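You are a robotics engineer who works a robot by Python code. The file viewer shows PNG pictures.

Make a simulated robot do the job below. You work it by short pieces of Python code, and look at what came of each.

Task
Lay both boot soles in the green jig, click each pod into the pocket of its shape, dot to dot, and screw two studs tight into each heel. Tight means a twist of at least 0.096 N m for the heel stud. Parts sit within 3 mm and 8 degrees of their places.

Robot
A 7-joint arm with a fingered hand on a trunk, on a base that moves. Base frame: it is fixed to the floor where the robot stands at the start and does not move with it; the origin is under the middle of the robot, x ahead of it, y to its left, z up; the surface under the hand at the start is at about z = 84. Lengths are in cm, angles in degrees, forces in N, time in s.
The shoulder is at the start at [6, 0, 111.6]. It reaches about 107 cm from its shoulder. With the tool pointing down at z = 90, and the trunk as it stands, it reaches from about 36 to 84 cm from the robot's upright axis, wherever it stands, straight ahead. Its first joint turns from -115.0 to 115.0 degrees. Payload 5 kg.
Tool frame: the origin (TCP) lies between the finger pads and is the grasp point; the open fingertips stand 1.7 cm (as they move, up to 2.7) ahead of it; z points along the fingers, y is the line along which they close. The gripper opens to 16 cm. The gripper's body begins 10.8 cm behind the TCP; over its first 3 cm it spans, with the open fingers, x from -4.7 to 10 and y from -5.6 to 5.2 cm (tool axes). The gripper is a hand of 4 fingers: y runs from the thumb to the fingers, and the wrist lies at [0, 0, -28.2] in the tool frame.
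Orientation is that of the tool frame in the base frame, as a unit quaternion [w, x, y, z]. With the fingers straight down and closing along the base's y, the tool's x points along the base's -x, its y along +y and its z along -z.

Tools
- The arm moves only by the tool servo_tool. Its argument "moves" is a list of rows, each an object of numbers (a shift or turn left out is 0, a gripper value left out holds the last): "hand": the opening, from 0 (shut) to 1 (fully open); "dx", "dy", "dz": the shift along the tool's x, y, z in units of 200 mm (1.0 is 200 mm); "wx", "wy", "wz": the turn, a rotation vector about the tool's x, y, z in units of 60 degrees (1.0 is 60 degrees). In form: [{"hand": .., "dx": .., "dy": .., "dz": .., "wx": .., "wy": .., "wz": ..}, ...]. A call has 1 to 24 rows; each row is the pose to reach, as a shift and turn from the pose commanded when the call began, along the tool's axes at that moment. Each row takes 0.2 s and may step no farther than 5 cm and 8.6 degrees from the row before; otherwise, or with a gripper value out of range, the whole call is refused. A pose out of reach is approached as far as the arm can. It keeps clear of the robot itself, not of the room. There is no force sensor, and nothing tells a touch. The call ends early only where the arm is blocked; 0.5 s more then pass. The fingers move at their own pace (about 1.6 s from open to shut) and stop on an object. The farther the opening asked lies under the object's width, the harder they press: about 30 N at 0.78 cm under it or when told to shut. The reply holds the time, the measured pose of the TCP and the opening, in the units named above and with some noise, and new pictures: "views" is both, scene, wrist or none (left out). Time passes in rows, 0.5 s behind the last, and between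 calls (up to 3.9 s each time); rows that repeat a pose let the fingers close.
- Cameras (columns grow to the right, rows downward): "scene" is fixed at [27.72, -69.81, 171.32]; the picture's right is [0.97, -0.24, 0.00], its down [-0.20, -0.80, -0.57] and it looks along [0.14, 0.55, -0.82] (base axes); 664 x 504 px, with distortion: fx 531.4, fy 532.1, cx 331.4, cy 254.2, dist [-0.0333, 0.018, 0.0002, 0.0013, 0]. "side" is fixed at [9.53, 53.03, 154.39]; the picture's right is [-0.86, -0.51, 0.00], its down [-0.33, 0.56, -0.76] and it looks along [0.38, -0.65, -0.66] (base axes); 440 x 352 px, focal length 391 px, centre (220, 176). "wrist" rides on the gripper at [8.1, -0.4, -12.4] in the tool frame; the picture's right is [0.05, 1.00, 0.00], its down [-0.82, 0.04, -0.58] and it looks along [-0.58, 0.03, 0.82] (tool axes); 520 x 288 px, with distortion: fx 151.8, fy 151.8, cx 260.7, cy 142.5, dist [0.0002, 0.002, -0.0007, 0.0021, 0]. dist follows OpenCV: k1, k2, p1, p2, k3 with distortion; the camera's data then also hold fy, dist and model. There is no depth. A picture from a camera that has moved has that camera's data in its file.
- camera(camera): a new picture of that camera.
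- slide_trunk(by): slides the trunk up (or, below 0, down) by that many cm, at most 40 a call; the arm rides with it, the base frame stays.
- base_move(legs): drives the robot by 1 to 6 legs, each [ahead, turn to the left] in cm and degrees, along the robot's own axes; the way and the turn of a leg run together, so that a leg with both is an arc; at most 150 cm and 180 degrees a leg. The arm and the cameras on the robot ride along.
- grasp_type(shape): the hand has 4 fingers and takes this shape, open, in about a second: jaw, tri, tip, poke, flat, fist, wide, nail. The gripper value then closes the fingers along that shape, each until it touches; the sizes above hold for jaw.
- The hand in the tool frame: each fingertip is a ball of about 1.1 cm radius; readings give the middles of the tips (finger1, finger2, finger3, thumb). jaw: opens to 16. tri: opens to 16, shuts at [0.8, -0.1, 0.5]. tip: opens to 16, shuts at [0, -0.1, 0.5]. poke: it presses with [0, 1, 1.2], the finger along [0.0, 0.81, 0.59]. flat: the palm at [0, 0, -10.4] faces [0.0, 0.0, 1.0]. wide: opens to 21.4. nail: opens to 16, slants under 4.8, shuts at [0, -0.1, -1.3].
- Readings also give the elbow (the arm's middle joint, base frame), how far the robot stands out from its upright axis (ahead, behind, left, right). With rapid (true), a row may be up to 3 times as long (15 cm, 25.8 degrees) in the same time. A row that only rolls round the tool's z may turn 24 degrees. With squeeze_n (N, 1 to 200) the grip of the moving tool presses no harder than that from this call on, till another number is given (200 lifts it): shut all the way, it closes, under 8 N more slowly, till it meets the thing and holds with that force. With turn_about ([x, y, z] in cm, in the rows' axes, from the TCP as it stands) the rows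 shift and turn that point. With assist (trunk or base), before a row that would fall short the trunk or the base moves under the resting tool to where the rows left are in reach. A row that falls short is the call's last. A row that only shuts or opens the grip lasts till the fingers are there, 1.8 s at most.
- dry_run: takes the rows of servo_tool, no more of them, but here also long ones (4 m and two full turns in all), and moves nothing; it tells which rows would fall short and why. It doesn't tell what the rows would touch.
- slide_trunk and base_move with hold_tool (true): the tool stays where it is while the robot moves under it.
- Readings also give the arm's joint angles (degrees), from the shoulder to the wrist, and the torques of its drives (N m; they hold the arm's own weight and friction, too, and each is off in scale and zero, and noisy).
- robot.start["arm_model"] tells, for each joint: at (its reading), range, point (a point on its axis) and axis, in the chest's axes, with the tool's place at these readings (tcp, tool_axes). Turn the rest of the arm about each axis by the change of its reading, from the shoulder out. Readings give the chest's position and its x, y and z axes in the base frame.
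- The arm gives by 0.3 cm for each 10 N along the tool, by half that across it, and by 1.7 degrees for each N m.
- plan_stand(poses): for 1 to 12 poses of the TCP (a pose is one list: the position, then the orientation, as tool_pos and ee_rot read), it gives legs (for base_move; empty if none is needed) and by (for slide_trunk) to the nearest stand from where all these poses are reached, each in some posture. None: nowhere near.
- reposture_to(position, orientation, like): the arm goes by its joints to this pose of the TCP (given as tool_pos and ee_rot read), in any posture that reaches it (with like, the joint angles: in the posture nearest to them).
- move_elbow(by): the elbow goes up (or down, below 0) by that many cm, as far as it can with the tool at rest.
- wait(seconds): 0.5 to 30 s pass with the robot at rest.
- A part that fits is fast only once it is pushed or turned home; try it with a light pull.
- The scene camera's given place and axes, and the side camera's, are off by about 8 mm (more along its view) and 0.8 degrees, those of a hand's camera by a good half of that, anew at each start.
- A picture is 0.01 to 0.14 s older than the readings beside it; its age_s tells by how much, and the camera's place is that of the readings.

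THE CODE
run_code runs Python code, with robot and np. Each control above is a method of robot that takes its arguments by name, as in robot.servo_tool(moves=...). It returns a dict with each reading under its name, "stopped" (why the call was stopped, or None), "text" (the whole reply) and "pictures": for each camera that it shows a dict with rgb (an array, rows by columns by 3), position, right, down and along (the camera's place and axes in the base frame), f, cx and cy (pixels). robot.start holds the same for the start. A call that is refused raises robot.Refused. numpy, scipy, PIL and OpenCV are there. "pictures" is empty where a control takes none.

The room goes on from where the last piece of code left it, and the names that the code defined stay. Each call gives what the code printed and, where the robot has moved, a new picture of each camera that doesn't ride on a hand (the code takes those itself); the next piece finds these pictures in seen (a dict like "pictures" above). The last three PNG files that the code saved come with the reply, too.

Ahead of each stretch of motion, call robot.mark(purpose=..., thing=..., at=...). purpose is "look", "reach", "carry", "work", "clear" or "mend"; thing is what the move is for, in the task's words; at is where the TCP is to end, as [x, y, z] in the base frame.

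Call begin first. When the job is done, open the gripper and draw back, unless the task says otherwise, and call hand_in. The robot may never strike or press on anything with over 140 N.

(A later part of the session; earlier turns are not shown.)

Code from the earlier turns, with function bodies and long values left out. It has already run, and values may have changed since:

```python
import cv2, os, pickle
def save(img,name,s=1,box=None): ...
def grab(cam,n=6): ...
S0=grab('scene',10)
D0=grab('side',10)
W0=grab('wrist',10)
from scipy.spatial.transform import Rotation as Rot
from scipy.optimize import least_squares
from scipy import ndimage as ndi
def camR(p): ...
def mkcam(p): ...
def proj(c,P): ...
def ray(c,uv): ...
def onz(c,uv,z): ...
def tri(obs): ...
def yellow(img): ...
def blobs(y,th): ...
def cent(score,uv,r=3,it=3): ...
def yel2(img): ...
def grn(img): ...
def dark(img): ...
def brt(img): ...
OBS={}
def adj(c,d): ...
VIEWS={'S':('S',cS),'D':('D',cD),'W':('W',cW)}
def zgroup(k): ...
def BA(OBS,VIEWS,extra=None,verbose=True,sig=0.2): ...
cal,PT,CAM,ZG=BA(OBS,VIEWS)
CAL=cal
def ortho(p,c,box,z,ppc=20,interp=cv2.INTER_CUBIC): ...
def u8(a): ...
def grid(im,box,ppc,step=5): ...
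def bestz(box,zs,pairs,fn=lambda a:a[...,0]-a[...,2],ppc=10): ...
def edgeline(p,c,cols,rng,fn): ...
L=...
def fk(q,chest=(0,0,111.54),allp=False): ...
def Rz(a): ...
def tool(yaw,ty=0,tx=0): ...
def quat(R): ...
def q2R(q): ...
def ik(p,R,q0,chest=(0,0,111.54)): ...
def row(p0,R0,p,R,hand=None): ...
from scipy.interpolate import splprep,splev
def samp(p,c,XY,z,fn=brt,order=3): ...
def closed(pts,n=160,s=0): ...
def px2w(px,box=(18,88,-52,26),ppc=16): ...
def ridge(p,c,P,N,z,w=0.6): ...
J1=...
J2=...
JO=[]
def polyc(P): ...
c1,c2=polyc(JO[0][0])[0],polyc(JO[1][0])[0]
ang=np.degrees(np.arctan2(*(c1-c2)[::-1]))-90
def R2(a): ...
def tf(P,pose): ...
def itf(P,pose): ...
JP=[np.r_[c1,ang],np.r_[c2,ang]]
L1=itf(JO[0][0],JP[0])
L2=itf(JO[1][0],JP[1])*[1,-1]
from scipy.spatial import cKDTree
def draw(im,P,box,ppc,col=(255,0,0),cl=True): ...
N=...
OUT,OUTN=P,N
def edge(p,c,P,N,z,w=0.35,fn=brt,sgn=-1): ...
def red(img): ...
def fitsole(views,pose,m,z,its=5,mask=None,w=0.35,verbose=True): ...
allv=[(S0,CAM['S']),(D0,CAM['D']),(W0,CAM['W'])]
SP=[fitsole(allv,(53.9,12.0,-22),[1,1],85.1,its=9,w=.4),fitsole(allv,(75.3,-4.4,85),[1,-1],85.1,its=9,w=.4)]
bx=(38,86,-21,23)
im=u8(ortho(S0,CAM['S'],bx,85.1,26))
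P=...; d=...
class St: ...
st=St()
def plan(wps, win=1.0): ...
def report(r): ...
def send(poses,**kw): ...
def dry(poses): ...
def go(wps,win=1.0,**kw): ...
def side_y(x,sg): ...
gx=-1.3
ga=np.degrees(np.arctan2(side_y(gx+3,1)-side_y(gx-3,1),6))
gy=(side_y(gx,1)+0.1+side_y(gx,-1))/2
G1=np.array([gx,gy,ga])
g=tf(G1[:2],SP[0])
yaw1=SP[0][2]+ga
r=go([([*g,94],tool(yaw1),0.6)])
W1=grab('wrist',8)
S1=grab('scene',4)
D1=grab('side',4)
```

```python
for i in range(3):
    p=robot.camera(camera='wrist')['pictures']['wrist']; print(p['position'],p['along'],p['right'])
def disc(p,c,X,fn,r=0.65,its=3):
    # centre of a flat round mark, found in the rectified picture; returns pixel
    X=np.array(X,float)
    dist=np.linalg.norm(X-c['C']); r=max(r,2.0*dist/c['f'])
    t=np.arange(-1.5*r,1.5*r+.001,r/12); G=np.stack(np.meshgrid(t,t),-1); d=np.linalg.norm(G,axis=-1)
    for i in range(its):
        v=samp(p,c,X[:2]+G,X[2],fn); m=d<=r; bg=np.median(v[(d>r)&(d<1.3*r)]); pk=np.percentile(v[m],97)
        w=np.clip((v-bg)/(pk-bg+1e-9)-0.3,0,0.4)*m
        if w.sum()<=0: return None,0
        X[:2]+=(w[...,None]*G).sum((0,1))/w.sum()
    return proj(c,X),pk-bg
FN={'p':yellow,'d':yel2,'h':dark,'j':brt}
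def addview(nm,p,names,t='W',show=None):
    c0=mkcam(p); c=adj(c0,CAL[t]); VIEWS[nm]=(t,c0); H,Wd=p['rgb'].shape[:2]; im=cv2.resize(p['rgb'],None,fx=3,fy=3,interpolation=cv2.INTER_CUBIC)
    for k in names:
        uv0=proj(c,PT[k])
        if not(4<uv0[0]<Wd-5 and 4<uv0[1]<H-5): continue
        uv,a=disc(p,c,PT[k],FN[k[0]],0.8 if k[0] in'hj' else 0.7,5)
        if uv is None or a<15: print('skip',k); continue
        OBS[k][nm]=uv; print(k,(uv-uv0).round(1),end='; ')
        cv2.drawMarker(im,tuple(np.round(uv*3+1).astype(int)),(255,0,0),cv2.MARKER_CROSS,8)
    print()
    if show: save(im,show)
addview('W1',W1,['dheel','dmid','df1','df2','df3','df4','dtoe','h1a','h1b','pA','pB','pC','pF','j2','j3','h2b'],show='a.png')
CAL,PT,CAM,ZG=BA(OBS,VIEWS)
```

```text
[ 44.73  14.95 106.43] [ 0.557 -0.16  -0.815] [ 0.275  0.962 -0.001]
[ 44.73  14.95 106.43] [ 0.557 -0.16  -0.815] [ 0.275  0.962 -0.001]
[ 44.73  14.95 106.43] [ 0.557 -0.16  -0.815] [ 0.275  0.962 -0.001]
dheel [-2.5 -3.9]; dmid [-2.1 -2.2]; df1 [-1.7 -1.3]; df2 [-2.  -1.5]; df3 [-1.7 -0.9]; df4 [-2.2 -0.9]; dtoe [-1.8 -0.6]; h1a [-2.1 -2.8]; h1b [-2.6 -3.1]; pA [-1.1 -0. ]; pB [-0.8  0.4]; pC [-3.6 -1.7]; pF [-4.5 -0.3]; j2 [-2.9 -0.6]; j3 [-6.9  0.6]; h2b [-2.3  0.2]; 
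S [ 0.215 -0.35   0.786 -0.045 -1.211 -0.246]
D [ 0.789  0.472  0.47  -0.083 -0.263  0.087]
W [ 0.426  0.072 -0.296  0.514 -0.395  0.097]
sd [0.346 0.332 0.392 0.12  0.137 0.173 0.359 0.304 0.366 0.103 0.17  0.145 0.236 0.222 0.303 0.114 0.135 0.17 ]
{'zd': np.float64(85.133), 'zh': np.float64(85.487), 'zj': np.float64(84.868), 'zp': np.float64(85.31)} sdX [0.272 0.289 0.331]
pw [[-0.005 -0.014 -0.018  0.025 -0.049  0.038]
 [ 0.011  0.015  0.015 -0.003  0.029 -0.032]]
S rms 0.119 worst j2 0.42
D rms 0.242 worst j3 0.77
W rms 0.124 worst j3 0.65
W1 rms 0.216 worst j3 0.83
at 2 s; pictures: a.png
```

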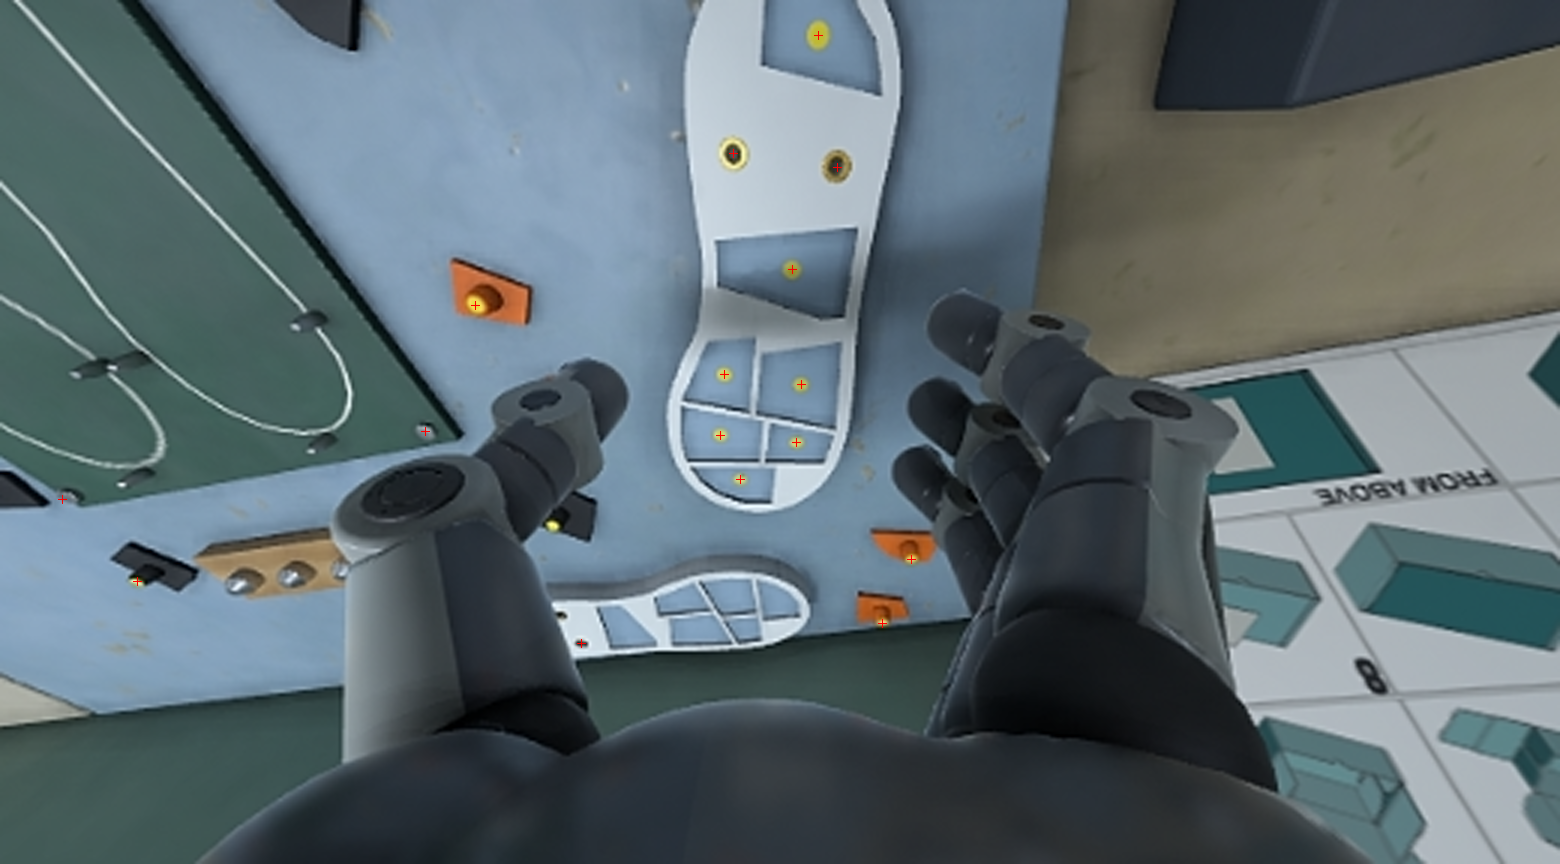

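```python
def ballring(c,X,r,n=60):
    v=X-c['C']; d=np.linalg.norm(v); v=v/d; a=np.cross(v,[0.3,0.5,0.8]); a/=np.linalg.norm(a); b=np.cross(v,a); t=np.linspace(0,2*np.pi,n)
    return proj(c,X-v*r*r/d+r*np.sqrt(1-r*r/d/d)*(np.cos(t)[:,None]*a+np.sin(t)[:,None]*b))
def crop(p,box,s,gamma=1.0):
    x0,y0,x1,y1=box; im=p['img'][y0:y1,x0:x1]; im=255*(np.clip(im,0,255)/255)**gamma
    return u8(cv2.resize(im.astype(np.float32),None,fx=s,fy=s,interpolation=cv2.INTER_CUBIC))
def dpx(im,uv,box,s,col=(255,0,0),cl=True):
    q=(np.asarray(uv)-box[:2]+.5)*s-.5; cv2.polylines(im,[np.round(q*16).astype(np.int32)],cl,col,1,cv2.LINE_AA,4)
tips=np.array(st.r['fingertips']); TW=tips@st.mR.T+st.mp
bx=(150,80,370,200); im=crop(W1,bx,7,.6)
for X in TW: dpx(im,ballring(CAM['W1'],X,1.1),bx,7)
save(im,'a.png')
tw0=np.array(robot.start['fingertips'])@q2R(robot.start['ee_rot']).T+robot.start['tool_pos']
ims=[]
for p,c,T,bx in((S0,CAM['S'],tw0,(335,35,425,140)),(S1,CAM['S'],TW,(320,75,410,180))):
    im=crop(p,bx,8,.6)
    for X in T: dpx(im,ballring(c,X,1.1),bx,8)
    ims.append(im)
save(np.hstack(ims),'b.png'); ims=[]
for p,c,T,bx in((D0,CAM['D'],tw0,(122,45,217,135)),(D1,CAM['D'],TW,(88,160,183,250))):
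    im=crop(p,bx,8,.6)
    for X in T: dpx(im,ballring(c,X,1.1),bx,8)
    ims.append(im)
save(np.hstack(ims),'c.png')
print(st.mR.T@(W1['position']-st.mp), q2R(robot.start['ee_rot']).T@(W0['position']-robot.start['tool_pos']))
print(camR(W1)@st.mR, camR(W0)@q2R(robot.start['ee_rot']))
```

```text
[  8.321  -0.361 -12.359] [  8.15   -0.215 -12.36 ]
[[ 0.051  0.999 -0.001]
 [-0.815  0.041 -0.578]
 [-0.577  0.03   0.816]] [[ 0.052  0.999  0.002]
 [-0.815  0.043 -0.577]
 [-0.577  0.028  0.817]]
at 2 s; pictures: a.png, b.png, c.png
```

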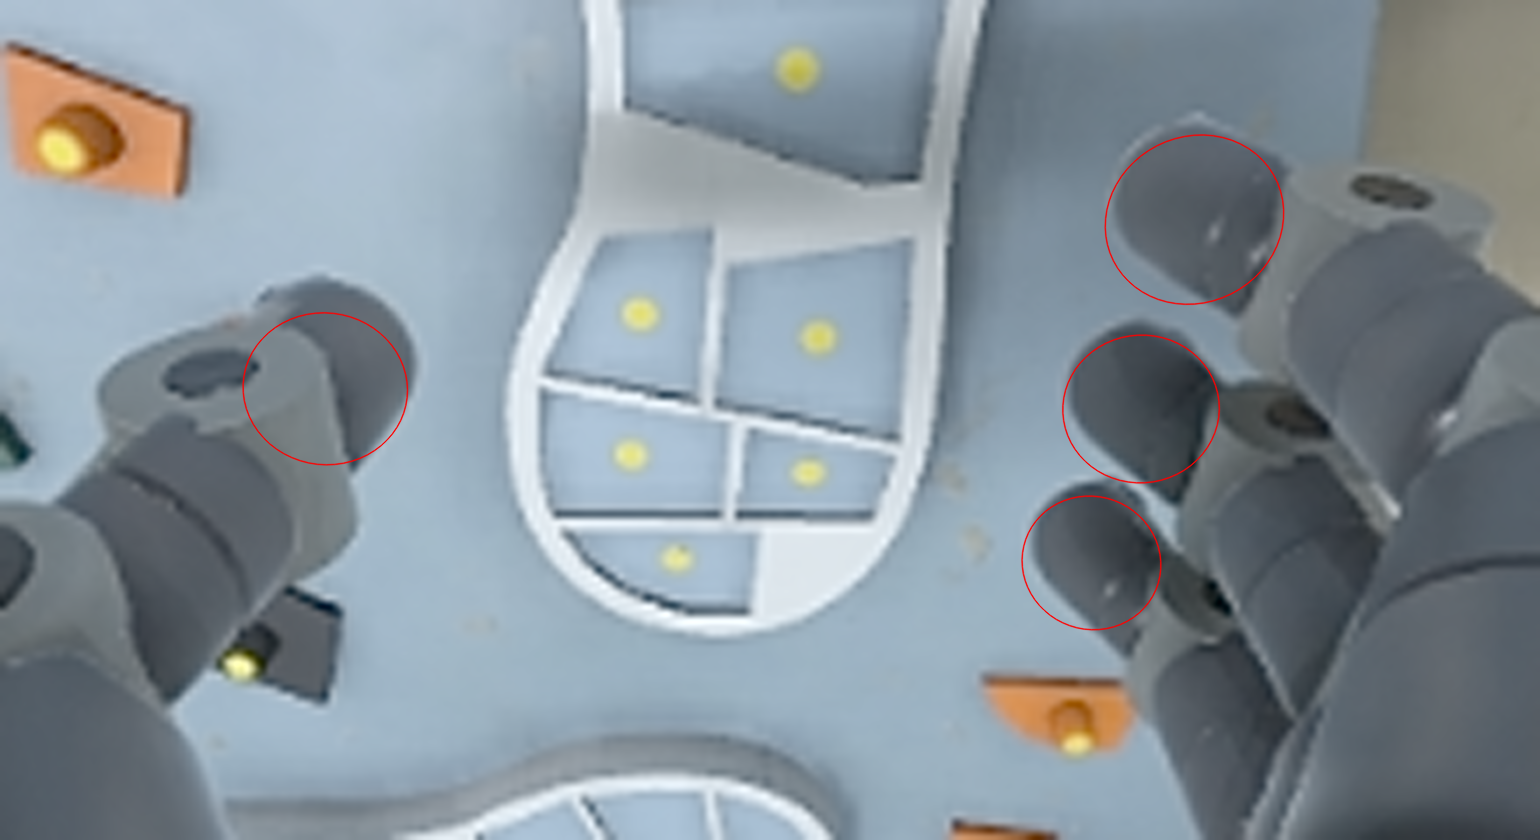

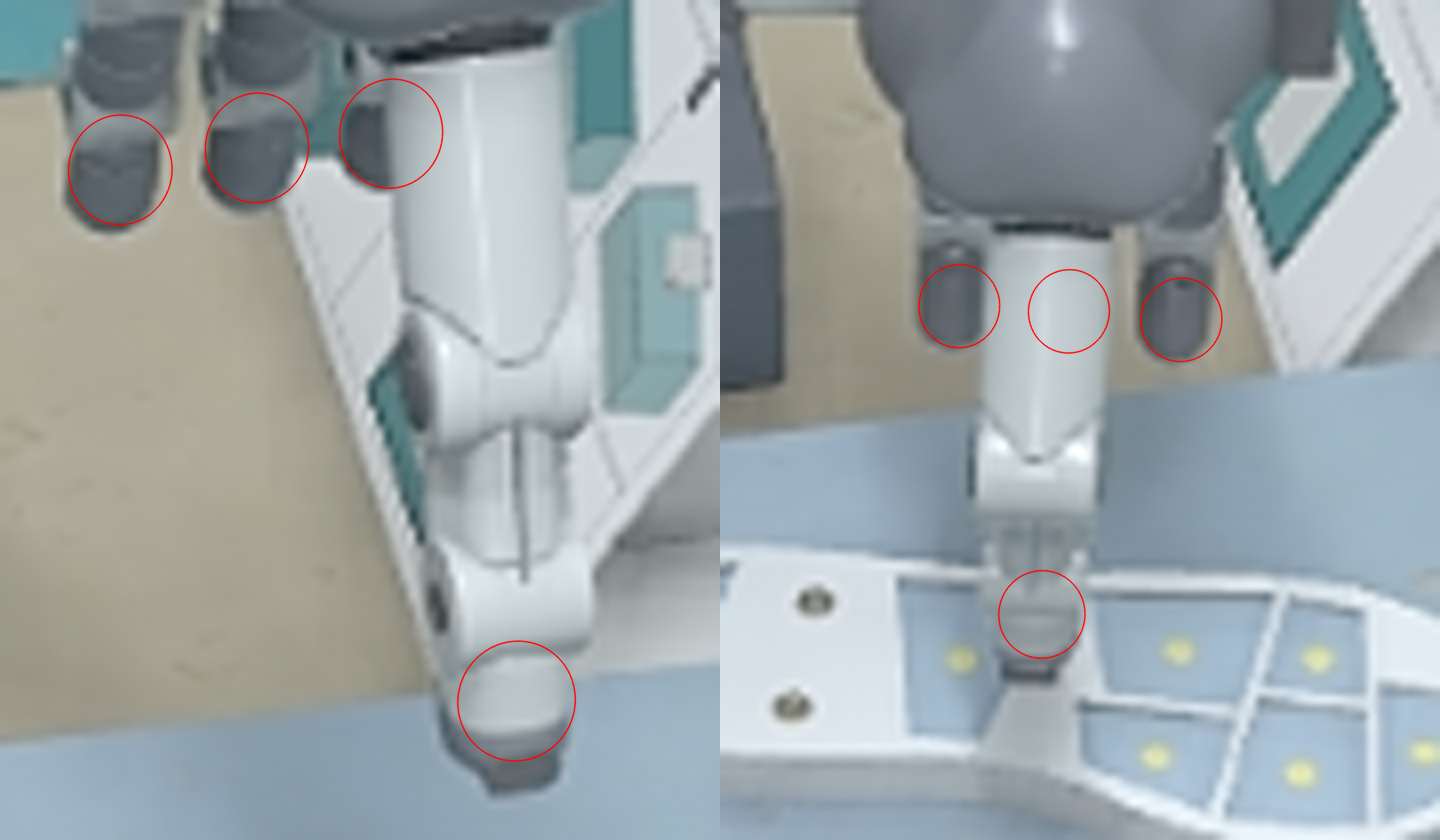

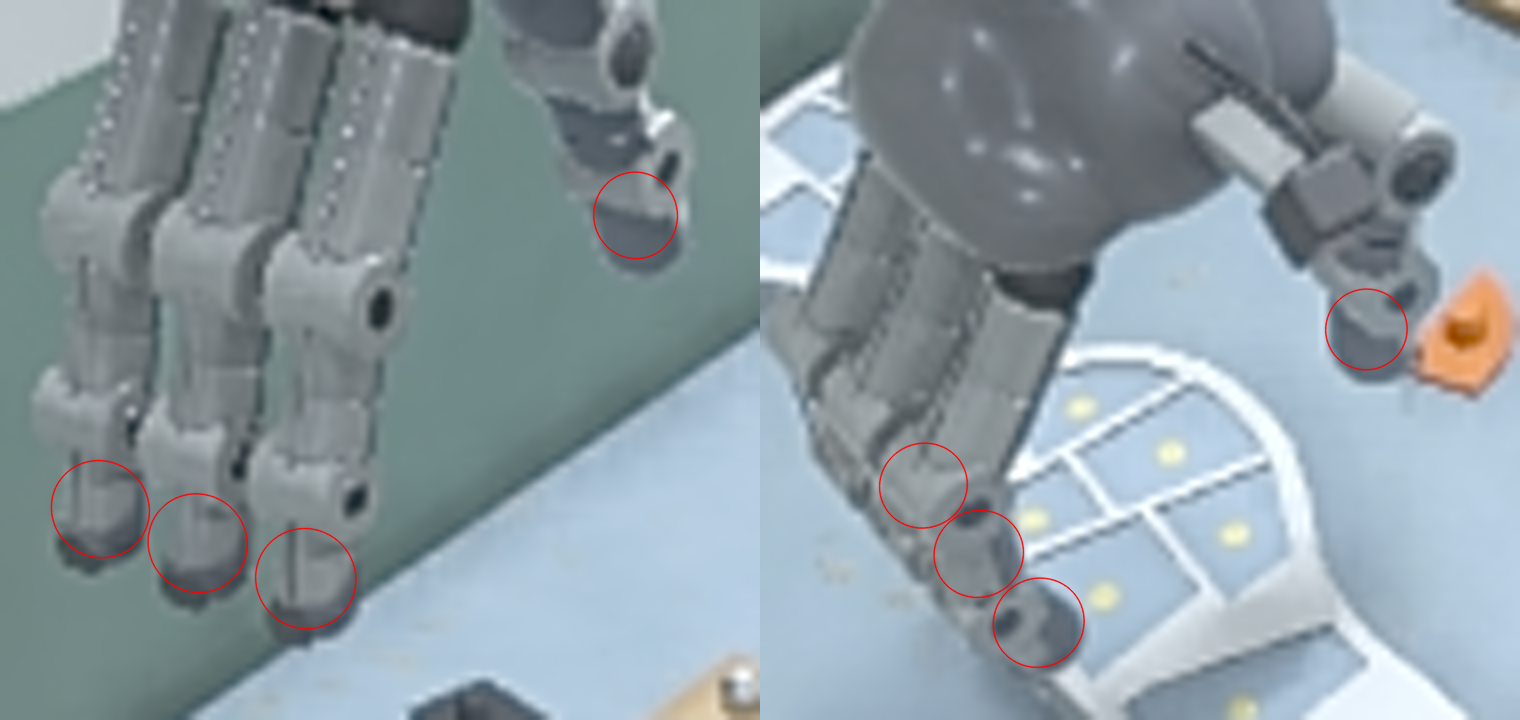

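```python
def pxs(p,uv,fn=brt):
    key='_f'+fn.__name__
    if key not in p: p[key]=ndi.spline_filter(fn(p['img']).astype(float),3,mode='nearest')
    return ndi.map_coordinates(p[key],[uv[...,1],uv[...,0]],order=3,mode='nearest',prefilter=False)
def arcpts(p,c0,r,angs,w=3):
    a=np.radians(angs); N=np.c_[np.cos(a),-np.sin(a)]; t=np.arange(-w,w+.01,.1)
    v=pxs(p,np.array(c0)+(r+t)[None,:,None]*N[:,None]); g=np.gradient(v,axis=1); wt=np.clip(g-.6*g.max(1)[:,None],0,None)+1e-12
    return np.array(c0)+(r+(wt*t).sum(1)/wt.sum(1))[:,None]*N
def c7(x,y,bx=(150,80),s=7): return ((x+.5)/s-.5+bx[0],(y+.5)/s-.5+bx[1])
ARC=[arcpts(W1,c7(1192,200),11,np.arange(130,225,8)),arcpts(W1,c7(1138,388),9.7,np.arange(110,220,8)),arcpts(W1,c7(1095,541),8.6,np.arange(110,215,8)),arcpts(W1,c7(335,357),11.4,np.arange(-40,90,8))]
bx=(150,80,370,200); im=crop(W1,bx,7,.6)
for A in ARC: dpx(im,A,bx,7,(0,255,0),False)
tipsn=np.array([[3,5.77,.71],[0,5.77,.71],[-3,5.77,.71],[0,-6.12,.43]])
# camera in tool frame
CT=dict(mkcam(W0)); CT['C']=np.array([8.1,-0.4,-12.4]); CT['R']=(camR(W1)@st.mR+camR(W0)@q2R(robot.start['ee_rot']))/2
def rs(x,rr=None):
    c=adj(CT,np.r_[x[:3],CAL['W'][3:]]); r=[]
    for i,A in enumerate(ARC):
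        v=ray(c,A); d=tipsn[i]-c['C']; r.append(np.linalg.norm(np.cross(v,d),axis=1)-(x[3+(i==3)] if rr is None else rr[i==3]))
    return np.concatenate(r)
s=least_squares(rs,[0,0,0,1.1,1.3]); print(s.x,s.fun.std(),np.sqrt(np.diag(np.linalg.inv(s.jac.T@s.jac)))*s.fun.std())
c=adj(CT,np.r_[s.x[:3],CAL['W'][3:]])
for i,X in enumerate(tipsn): dpx(im,ballring(c,X,s.x[3+(i==3)]),bx,7)
s2=least_squares(lambda x:rs(x,(1.07,1.27)),[0,0,0]); print(s2.x,s2.fun.std())
save(im,'a.png')
```

```text
[ 0.526  0.193 -0.357  0.97   1.213] 0.01673565680102644 [0.011 0.007 0.033 0.014 0.01 ]
[ 0.49   0.14  -0.076] 0.024403092976350484
at 2 s; pictures: a.png
```

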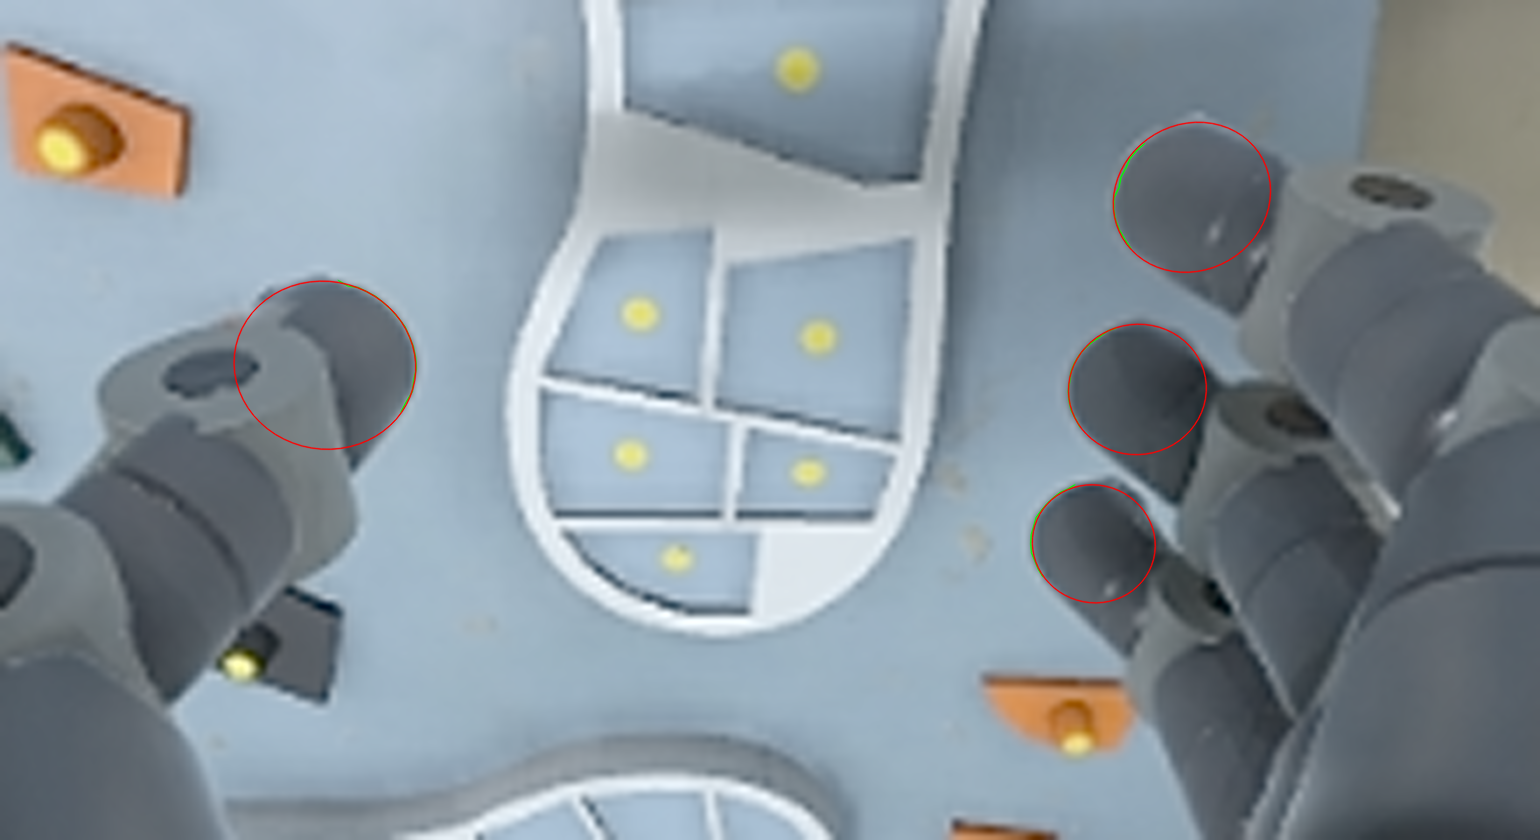

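```python
CT['C']=np.array([8.15,-0.37,-12.39]); u,s_,v=np.linalg.svd(CT['R']); CT['R']=u@v
def toolpose(p,cp,cR,mp,mR,wc=1.0):
    Rc=camR(p).T@CT['R']; pc=p['position']-Rc@CT['C']
    R=Rot.from_matrix([Rc,mR,cR]).mean([1,1,wc*.7]).as_matrix(); pc=p['position']-R@CT['C']
    return (pc+mp+wc*cp)/(2+wc),R
def wcam(tp,tR,d=None):
    c=dict(CT); c['C']=tp+tR@CT['C']; c['R']=CT['R']@tR.T
    return c if d is None else adj(c,d)
W0['tp'],W0['tR']=toolpose(W0,np.array([51.45,-1.79,116.78]),tool(0),np.array(robot.start['tool_pos']),q2R(robot.start['ee_rot']))
W1['tp'],W1['tR']=toolpose(W1,st.p,st.R,st.mp,st.mR)
VIEWS['W']=('W',wcam(W0['tp'],W0['tR'])); VIEWS['W1']=('W',wcam(W1['tp'],W1['tR']))
def wshot(n=6,wc=1.0):
    p=grab('wrist',n); p['tp'],p['tR']=toolpose(p,st.p,st.R,st.mp,st.mR,wc); p['c0']=wcam(p['tp'],p['tR']); p['c']=adj(p['c0'],CAL['W']); p['tips']=np.array(st.r['fingertips']); return p
def addview(nm,p,names,show=None,quiet=False,maxd=6):
    c0=wcam(p['tp'],p['tR']); c=adj(c0,CAL['W']); VIEWS[nm]=('W',c0); H,Wd=p['rgb'].shape[:2]; im=cv2.resize(p['rgb'],None,fx=3,fy=3,interpolation=cv2.INTER_CUBIC)
    for k in names:
        uv0=proj(c,PT[k])
        if not(5<uv0[0]<Wd-6 and 5<uv0[1]<H-6) or (PT[k]-c['C'])@c['R'][2]<2: continue
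        uv,a=disc(p,c,PT[k],FN[k[0]],0.8 if k[0] in'hj' else 0.7,5)
        if uv is None or a<15 or np.abs(uv-uv0).max()>maxd: print('skip',k,end='; '); continue
        OBS[k][nm]=uv
        if not quiet: print(k,(uv-uv0).round(1),end='; ')
        cv2.drawMarker(im,tuple(np.round(uv*3+1).astype(int)),(255,0,0),cv2.MARKER_CROSS,8)
    print()
    if show: save(im,show)
TIPOBS=[(A,tipsn[i],0.985 if i<3 else 1.205) for i,A in enumerate(ARC)]
import inspect
def BA(OBS,VIEWS,extra=None,verbose=True,sig=0.2):
    names=[k for k in OBS if len(OBS[k])>1]; wv=[v for v in VIEWS if VIEWS[v][0]=='W']
    X0=np.array([tri([(adj(VIEWS[n][1],CAL[VIEWS[n][0]]),uv) for n,uv in OBS[k].items()]) for k in names]); groups=sorted({zgroup(k) for k in names}-{None})
    z0=[np.mean([X0[i,2] for i,k in enumerate(names) if zgroup(k)==g]) for g in groups]
    x0=np.r_[CAL['S'],CAL['D'],CAL['W'],np.zeros(6*len(wv)),z0,X0.ravel()]
    idx={v:[i for i,k in enumerate(names) if v in OBS[k]] for v in VIEWS}
    uvs={v:np.array([OBS[names[i]][v] for i in idx[v]]) for v in VIEWS}
    gi=np.array([(i,groups.index(zgroup(k))) for i,k in enumerate(names) if zgroup(k)])
    sg={v:np.array([sig*(3 if names[i][0] in 'js' else 1) for i in idx[v]])[:,None] for v in VIEWS}
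    def unpack(x):
        cal={'S':x[:6],'D':x[6:12],'W':x[12:18]}; n=18+6*len(wv); pw=x[18:n].reshape(-1,6)
        z=x[n:n+len(groups)]; X=x[n+len(groups):].reshape(-1,3)
        cams={v:adj(c,cal[t]+(pw[wv.index(v)] if t=='W' else 0)) for v,(t,c) in VIEWS.items()}
        return cal,pw,z,X,cams
    def res(x):
        cal,pw,z,X,cams=unpack(x); r=[]
        for v in VIEWS:
            if len(idx[v]): r.append(((proj(cams[v],X[idx[v]])-uvs[v])/sg[v]).ravel())
        r+= [cal['S']/[.5,.5,.8,.55,.55,.55],cal['D']/[.5,.5,.8,.55,.55,.55],cal['W']/[.35,.35,.45,.4,.4,.4],(pw/[.05,.05,.05,.1,.1,.1]).ravel()]
        r.append((X[gi[:,0],2]-z[gi[:,1]])/0.02)
        c=adj(CT,cal['W'])
        for A,T,rad in TIPOBS: r.append((np.linalg.norm(np.cross(ray(c,A[::3]),T-c['C']),axis=1)-rad)/0.09)
        if extra: r.append(extra(dict(zip(names,X)),cams,dict(zip(groups,z))))
        return np.concatenate(r)
    s=least_squares(res,x0,loss='soft_l1',f_scale=2)
    cal,pw,z,X,cams=unpack(s.x)
    sd=np.sqrt(np.diag(np.linalg.pinv(s.jac.T@s.jac)))
    if verbose:
        for k in cal: print(k,cal[k])
        print('sdW',sd[12:18],{g:round(float(a),3) for g,a in zip(groups,z)},'sdX',sd[-3:]); print('pw',pw[-6:])
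        print('; '.join('%s %.2f %s'%(v,np.sqrt((e**2).mean()),names[idx[v][np.argmax(np.abs(e).max(1))]]) for v in VIEWS if len(idx[v]) for e in [proj(cams[v],X[idx[v]])-uvs[v]]))
    return cal,dict(zip(names,X)),cams,dict(zip(groups,z))
OBS['j3'].pop('W1',None)
CAL,PT,CAM,ZG=BA(OBS,VIEWS)
ZT=ZG['zh']-1.69; print('table',ZT)
def poseby(names,local):
    A=np.array(local);B=np.array([PT[k][:2] for k in names]); a=A-A.mean(0);b=B-B.mean(0)
    th=np.degrees(np.arctan2((a[:,0]*b[:,1]-a[:,1]*b[:,0]).sum(),(a*b).sum())); return np.r_[B.mean(0)-R2(th)@A.mean(0),th]
allv=[(S0,CAM['S']),(D0,CAM['D']),(W0,CAM['W'])]
SP=[fitsole(allv,SP[0],[1,1],ZG['zh'],its=9,w=.5),fitsole(allv,SP[1],[1,-1],ZG['zh'],its=9,w=.5)]
fitsole([(W1,CAM['W1'])],SP[0],[1,1],ZG['zh'])
print(tf(G1[:2],SP[0]),SP[0][2]+ga)
# knuckles in the tool frame, from the wrist picture
cT=adj(CT,CAL['W'])
def onx(uv,x): v=ray(cT,np.array(uv,float)); return cT['C']+v*(x-cT['C'][0])/v[0]
for nm,uv,x in(('f1 PIP',(1160/3,402/3),4.2),('f1 PIP outer',(1239/3,425/3),4.2),('f1 DIP',(1045/3,321/3),4.1),('f1 DIP outer',(1090/3,330/3),4.1),('th PIP',(412/3,488/3),1.5),('th PIP outer',(331/3,520/3),1.5),('th DIP',(540/3,399/3),1.3)): print(nm,onx(uv,x))
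```

```text
S [ 0.302 -0.313  0.534 -0.018 -1.173 -0.214]
D [ 0.639  0.372  0.314 -0.075 -0.237  0.139]
W [ 0.494  0.221 -0.324  0.473 -0.442  0.124]
sdW [0.046 0.046 0.095 0.115 0.13  0.155] {'zd': 85.175, 'zh': 85.531, 'zj': 84.822, 'zp': 85.357} sdX [0.193 0.21  0.152]
pw [[-0.002 -0.01  -0.021  0.016 -0.046  0.033]
 [ 0.007  0.013  0.018  0.017  0.011 -0.012]]
S 0.10 j4; D 0.24 j4; W 0.07 j3; W1 0.09 j2
table 83.84104873290869
pose [ 53.311  12.169 -22.471] off -0.014 mad 0.037 596
pose [74.735 -4.272 83.536] off -0.005 mad 0.041 600
pose [ 53.287  12.179 -22.365] off -0.018 mad 0.026 175
[52.259 13.027] -18.59938845664583
f1 PIP [ 4.2    7.004 -5.782]
f1 PIP outer [ 4.2    7.875 -6.448]
f1 DIP [ 4.1    6.893 -1.723]
f1 DIP outer [ 4.1    7.774 -2.204]
th PIP [ 1.5   -7.229 -5.88 ]
th PIP outer [ 1.5   -8.109 -6.815]
th DIP [ 1.3   -6.389 -1.963]
at 2 s; pictures: none, as the robot has not moved
```

```python
ZT=83.88
g=tf(G1[:2],SP[0]); yaw1=SP[0][2]+ga
robot.mark(purpose='reach',thing='boot sole with dots',at=[*g,85.8])
r=go([([*g,88],tool(yaw1),None,3),([*g,85.8],None,None,1.2)])
print(r['fingertips'])
W2=wshot(6); save(W2['rgb'],'a.png',3)
addview('W2',W2,['dmid','df1','df2','df3','df4','dtoe','h1a','h1b','pC'])
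CAL,PT,CAM,ZG=BA(OBS,VIEWS)
```

```text
t 3.6 cmd [52.26 13.03 85.8 ] err [ 0.02  0.07 -0.06] [ 0.09 -0.13 -0.16] w 9.54 q [ -5.  29.  12. 116. -21.  42. -58.] stopped None
[[2.96, 5.8, 0.6], [-0.04, 5.86, 0.55], [-3.05, 5.78, 0.56], [0.03, -6.08, 0.49]]
dmid [0.6 1.3]; df1 [0.5 0.5]; df2 [0.7 0.5]; df3 [0.5 0.3]; df4 [0.8 0.3]; dtoe [0.7 0.2]; h1a [0.3 1.9]; h1b [1.4 2.6]; pC [1.8 1.5]; 
S [ 0.263 -0.325  0.396 -0.047 -1.117 -0.175]
D [ 0.553  0.385  0.226 -0.067 -0.212  0.18 ]
W [ 0.496  0.198 -0.326  0.395 -0.463  0.193]
sdW [0.045 0.045 0.095 0.105 0.127 0.152] {'zd': 85.106, 'zh': 85.473, 'zj': 84.763, 'zp': 85.304} sdX [0.188 0.193 0.135]
pw [[-0.005  0.002 -0.013 -0.    -0.07   0.005]
 [ 0.035  0.05   0.085  0.016  0.021 -0.03 ]
 [-0.028 -0.05  -0.064  0.013  0.004  0.057]]
S 0.10 j4; D 0.24 j4; W 0.07 j3; W1 0.10 j2; W2 0.07 h1b
at 4 s; pictures: scene, side, a.png
```

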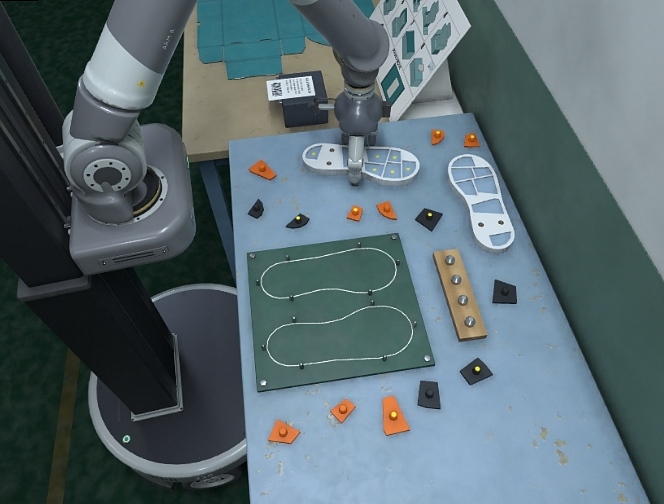

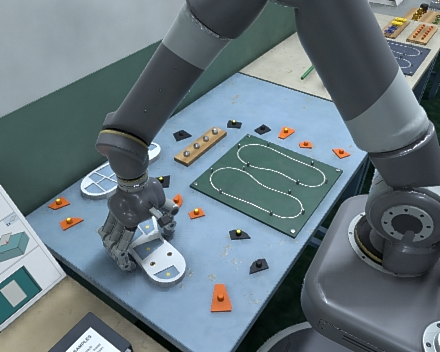

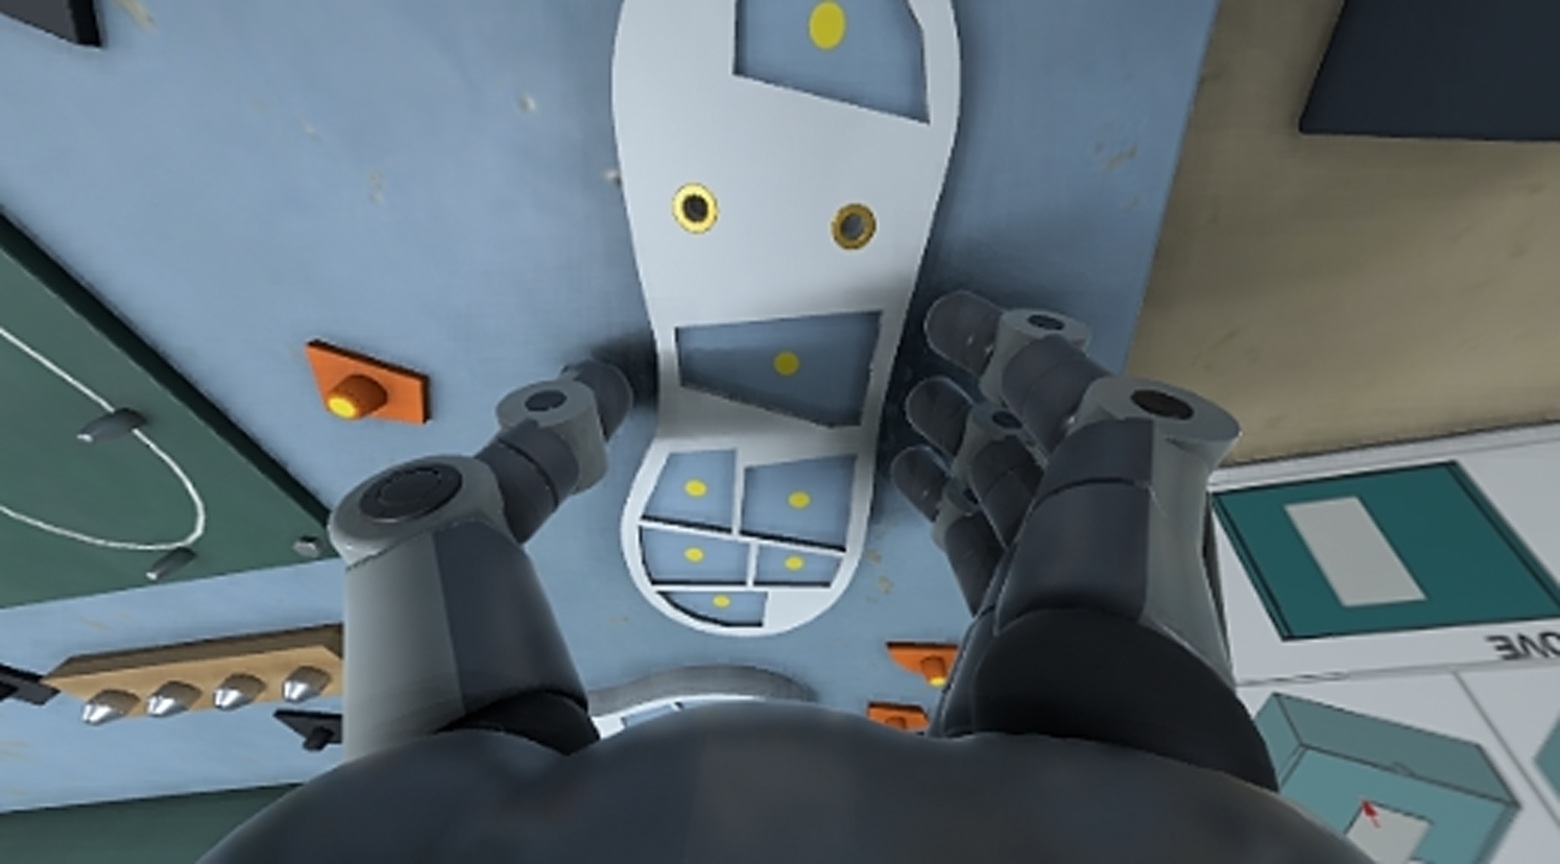

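```python
def grip(h,n=1,**kw):
    r=robot.servo_tool(moves=[{'hand':float(h)}]*n,**kw); st.h=h; report(r); print('tips',r['fingertips']); return r
r=grip(0,1,squeeze_n=20)
print(r['text'])
W3=wshot(6); save(W3['rgb'],'a.png',3)
```

```text
t 5.2 cmd [52.26 13.03 85.8 ] err [ 0.01  0.06 -0.03] [ 0.21 -0.15 -0.16] w 7.28 q [ -5.  29.  12. 116. -21.  42. -58.] stopped None
tips [[2.96, 4.75, 0.58], [-0.05, 4.55, 0.67], [-3.03, 4.68, 0.62], [-0.01, -4.98, 0.35]]
time: 5.2
tool_pos: [52.27, 13.09, 85.77]
ee_rot: [0.001, 0.163, 0.987, 0.002]
grip_width: 7.28
shape: jaw
fingertips: [[2.96, 4.75, 0.58], [-0.05, 4.55, 0.67], [-3.03, 4.68, 0.62], [-0.01, -4.98, 0.35]]
joint angles: [-5.0, 29.0, 12.5, 116.1, -20.9, 41.6, -57.7]
joint torques: [0.56, -20.24, 1.09, -7.71, -0.03, 0.02, 0.04]
elbow: [27.93, 2.93, 143.45]
joints allow a turn about the tool's z of: [330.0, -140.0]
trunk travel left (down, up): [-72.5, 26.5]
robot x, y, heading: [0.38, 0.06, 0.1]
stands out: [59.1, 30.2, 34.5, 34.5]
chest position: [0.03, -0.02, 111.54]
chest axes: [[1.0, 0.0, 0.0], [0.0, 1.0, -0.0001], [0.0, 0.0001, 1.0]]
at 5 s; pictures: scene, side, a.png
```

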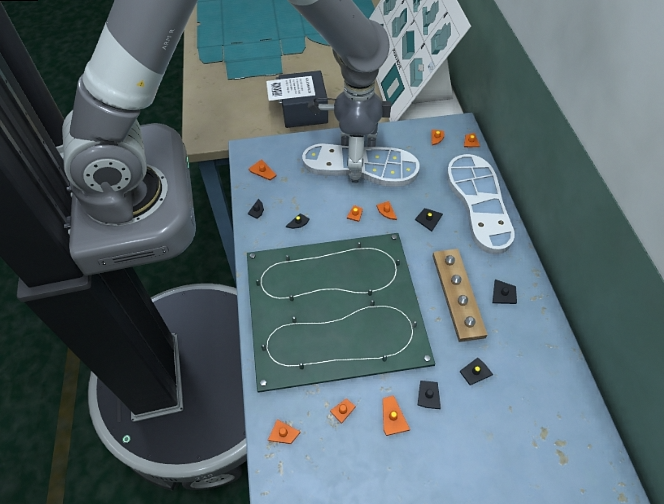

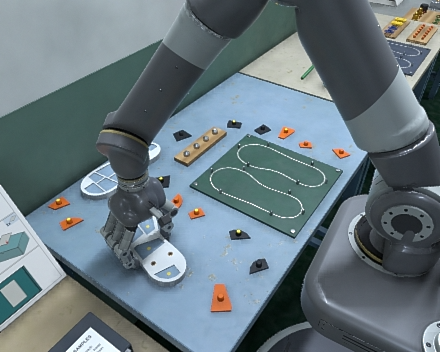

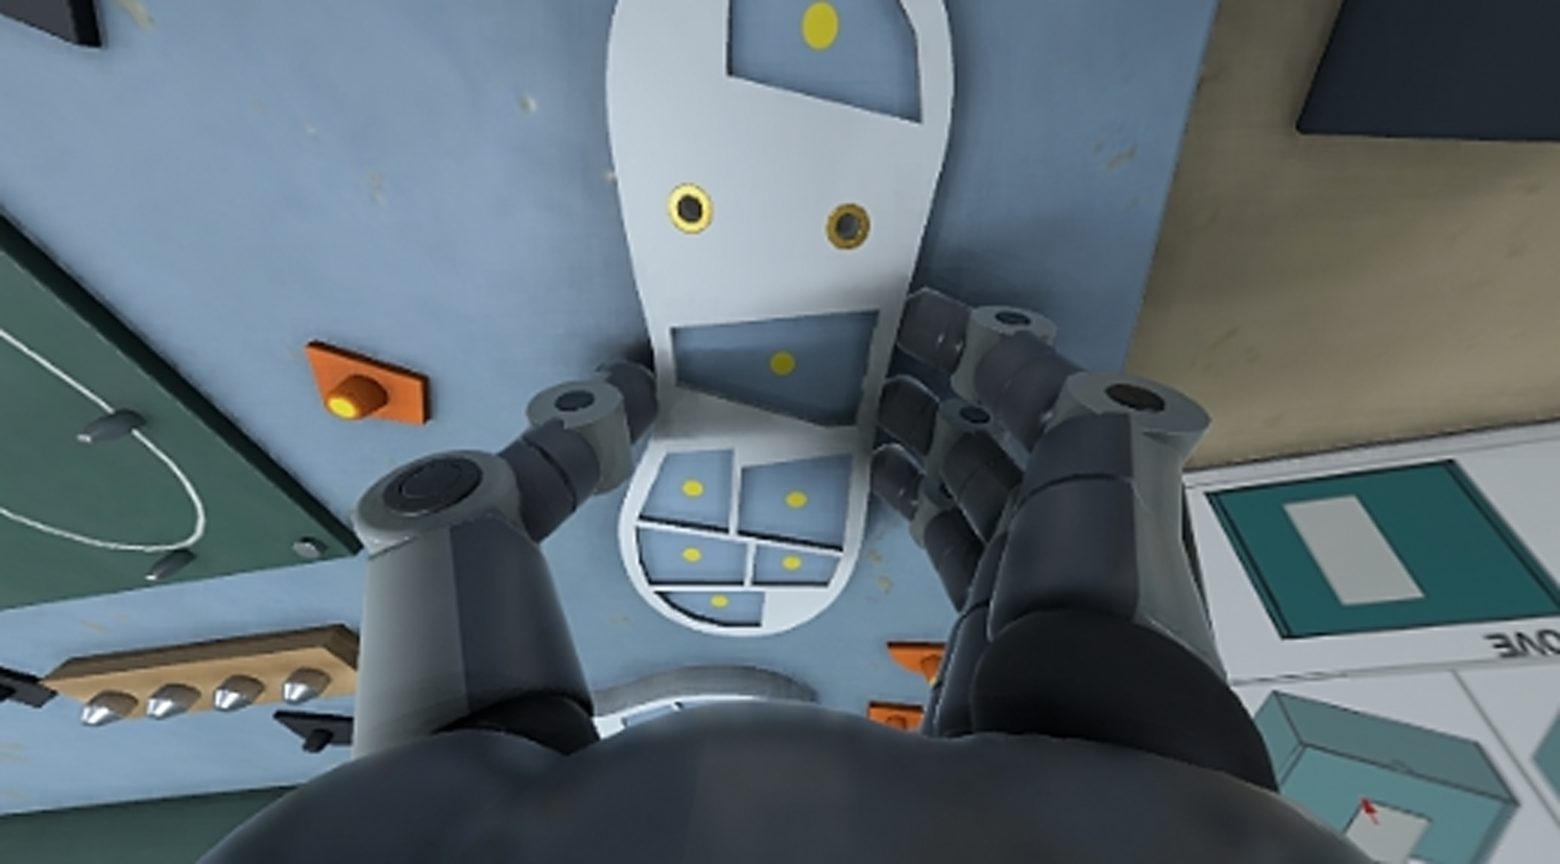

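```python
for w in(W2,W3): print(st.R.T@(w['position']-st.p),np.degrees(Rot.from_matrix(camR(w).T@CT['R']@st.R.T).as_rotvec()))
def fitjig(views,pose,m,z,its=6,verbose=True,mask=None):
    pose=np.array(pose,float)
    for it in range(its):
        As=[];bs=[]
        for p,c in views:
            Pw=tf(OUT*m,pose);Nw=(OUTN*m)@R2(pose[2]).T; r=Pw-pose[:2]
            d,a=ridge(p,c,Pw,Nw,z,0.7 if it<2 else 0.45); uv=proj(c,np.c_[Pw,np.full(len(Pw),z)]); H,Wd=p['rgb'].shape[:2]
            ok=(a>25)&(uv[:,0]>3)&(uv[:,1]>3)&(uv[:,0]<Wd-4)&(uv[:,1]<H-4)&np.isfinite(d)
            if mask is not None: ok&=mask(Pw,uv)
            As.append(np.c_[Nw,np.radians(1)*(r[:,0]*Nw[:,1]-r[:,1]*Nw[:,0])][ok]);bs.append(d[ok])
        A=np.vstack(As);b=np.concatenate(bs); s=least_squares(lambda x:A@x-b,np.zeros(3),loss='cauchy',f_scale=0.04); pose+=s.x
    if verbose: print('jig',pose,'mad',np.median(np.abs(s.fun)).round(3),len(b))
    return pose
def refit():
    global ZJ,JP
    ZJ=bestz((33,44,-21,-8.5),np.arange(84.2,85,0.02),[(S0,CAM['S']),(D0,CAM['D'])],brt)[0]
    JP=[fitjig([(S0,CAM['S']),(D0,CAM['D'])],JP[k],m,ZJ) for k,m in((0,[1,1]),(1,[1,-1]))]; print('ZJ',ZJ)
JP=[j+[-0.4,0.35,0.2] for j in JP]; refit()
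allv=[(S0,CAM['S']),(D0,CAM['D']),(W0,CAM['W']),(W1,CAM['W1'])]
SP=[fitsole(allv,SP[0],[1,1],ZG['zh']),fitsole(allv[:3],SP[1],[1,-1],ZG['zh'])]
K1=['dheel','dmid','df1','df2','df3','df4','dtoe','h1a','h1b']
LOC={k:np.r_[itf(PT[k][:2],SP[0]),PT[k][2]-ZG['zh']] for k in K1}
for k in K1: print(k,LOC[k])
def pnp(views,marks,pose,z,dof=6,its=2):
    # pose of a flat thing from its round marks; marks: list of (local xyz, score fn, radius)
    x=np.r_[pose[:2],z,0,0,pose[2]]
    def W(x,L): return Rot.from_euler('xyz',x[3:],degrees=True).apply(L)+x[:3]
    L=np.array([m[0] for m in marks])
    for it in range(its):
        ob=[]
        for p,c in views:
            X=W(x,L); H,Wd=p['rgb'].shape[:2]
            for i,m in enumerate(marks):
                uv0=proj(c,X[i])
                if not(6<uv0[0]<Wd-7 and 6<uv0[1]<H-7): continue
                uv,a=disc(p,c,X[i],m[1],m[2],4)
                if uv is not None and a>20: ob.append((c,i,uv))
        sel=[0,1,2,3,4,5] if dof==6 else [0,1,5] if dof==3 else [0,1,2,5]
        def f(y):
            xx=x.copy(); xx[sel]=y; X=W(xx,L); return np.concatenate([proj(c,X[i])-uv for c,i,uv in ob])
        s=least_squares(f,x[sel],loss='cauchy',f_scale=.3); x[sel]=s.x
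    print('pnp',x,'n',len(ob),'mad px',np.median(np.abs(s.fun)).round(2)); return x
MK1=[(LOC[k],FN[k[0]],0.8 if k[0]=='h' else 0.7) for k in K1]
x2=pnp([(W2,W2['c'])],MK1,SP[0],ZG['zh']); x3=pnp([(W3,W3['c'])],MK1,SP[0],ZG['zh'])
def rel(tp,tR,x):   # planar offset of a thing in the hand
    yaw=np.degrees(np.arctan2(tR[1,1],tR[0,1]))-90; return np.r_[itf(x[:2],np.r_[tp[:2],yaw]),x[5]-yaw]
def handfor(relp,pose):
    yaw=pose[2]-relp[2]; return pose[:2]-R2(yaw)@relp[:2],yaw
rp=rel(W3['tp'],W3['tR'],x3); xy,yaw=handfor(rp,JP[0]); print(rp,xy,yaw)
robot.mark(purpose='carry',thing='boot sole with dots',at=[*xy,86.5])
r=go([([*st.p[:2],91],None,None,2),([*xy,91],tool(yaw),None,3.5),([*xy,88.9],None,None,2)])
print(r['fingertips'])
W4=wshot(6); S4=grab('scene',4); D4=grab('side',4); save(W4['rgb'],'a.png',3)
```

```text
[  8.266  -0.299 -12.34 ] [ 0.015 -0.111 -0.181]
[  8.266  -0.33  -12.37 ] [ 0.124 -0.082 -0.182]
jig [ 39.776 -14.865  -4.738] mad 0.035 391
jig [ 38.645 -28.651  -4.687] mad 0.039 387
ZJ 84.56
pose [ 53.411  12.17  -22.48 ] off -0.006 mad 0.034 771
pose [74.866 -4.314 83.476] off 0.008 mad 0.036 600
dheel [-11.316   0.673  -0.367]
dmid [-2.974  0.722 -0.365]
df1 [ 3.044  1.921 -0.366]
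df2 [ 2.89  -2.237 -0.368]
df3 [ 6.955  2.195 -0.368]
df4 [ 6.899 -2.318 -0.365]
dtoe [10.23  -1.001 -0.366]
h1a [-7.354  2.03  -0.002]
h1b [-7.34  -2.148 -0.001]
pnp [ 53.484  12.181  85.487  -0.012   0.299 -22.33 ] n 9 mad px 0.04
pnp [ 53.456  12.048  85.477  -0.064   0.144 -22.275] n 9 mad px 0.03
[ 1.486 -0.582 -3.551] [ 38.302 -14.253] -1.1869057516228558
t 8.4 cmd [ 38.3  -14.25  88.9 ] err [ 0.14 -0.06  0.03] [ 0.11 -0.12 -0.42] w 7.12 q [  31.   12.    8.  137.  -12.   36. -119.] stopped None
[[2.99, 4.49, 0.6], [0.0, 4.48, 0.51], [-3.03, 4.68, 0.62], [-0.04, -4.89, 0.44]]
at 8 s; pictures: scene, side, a.png
```

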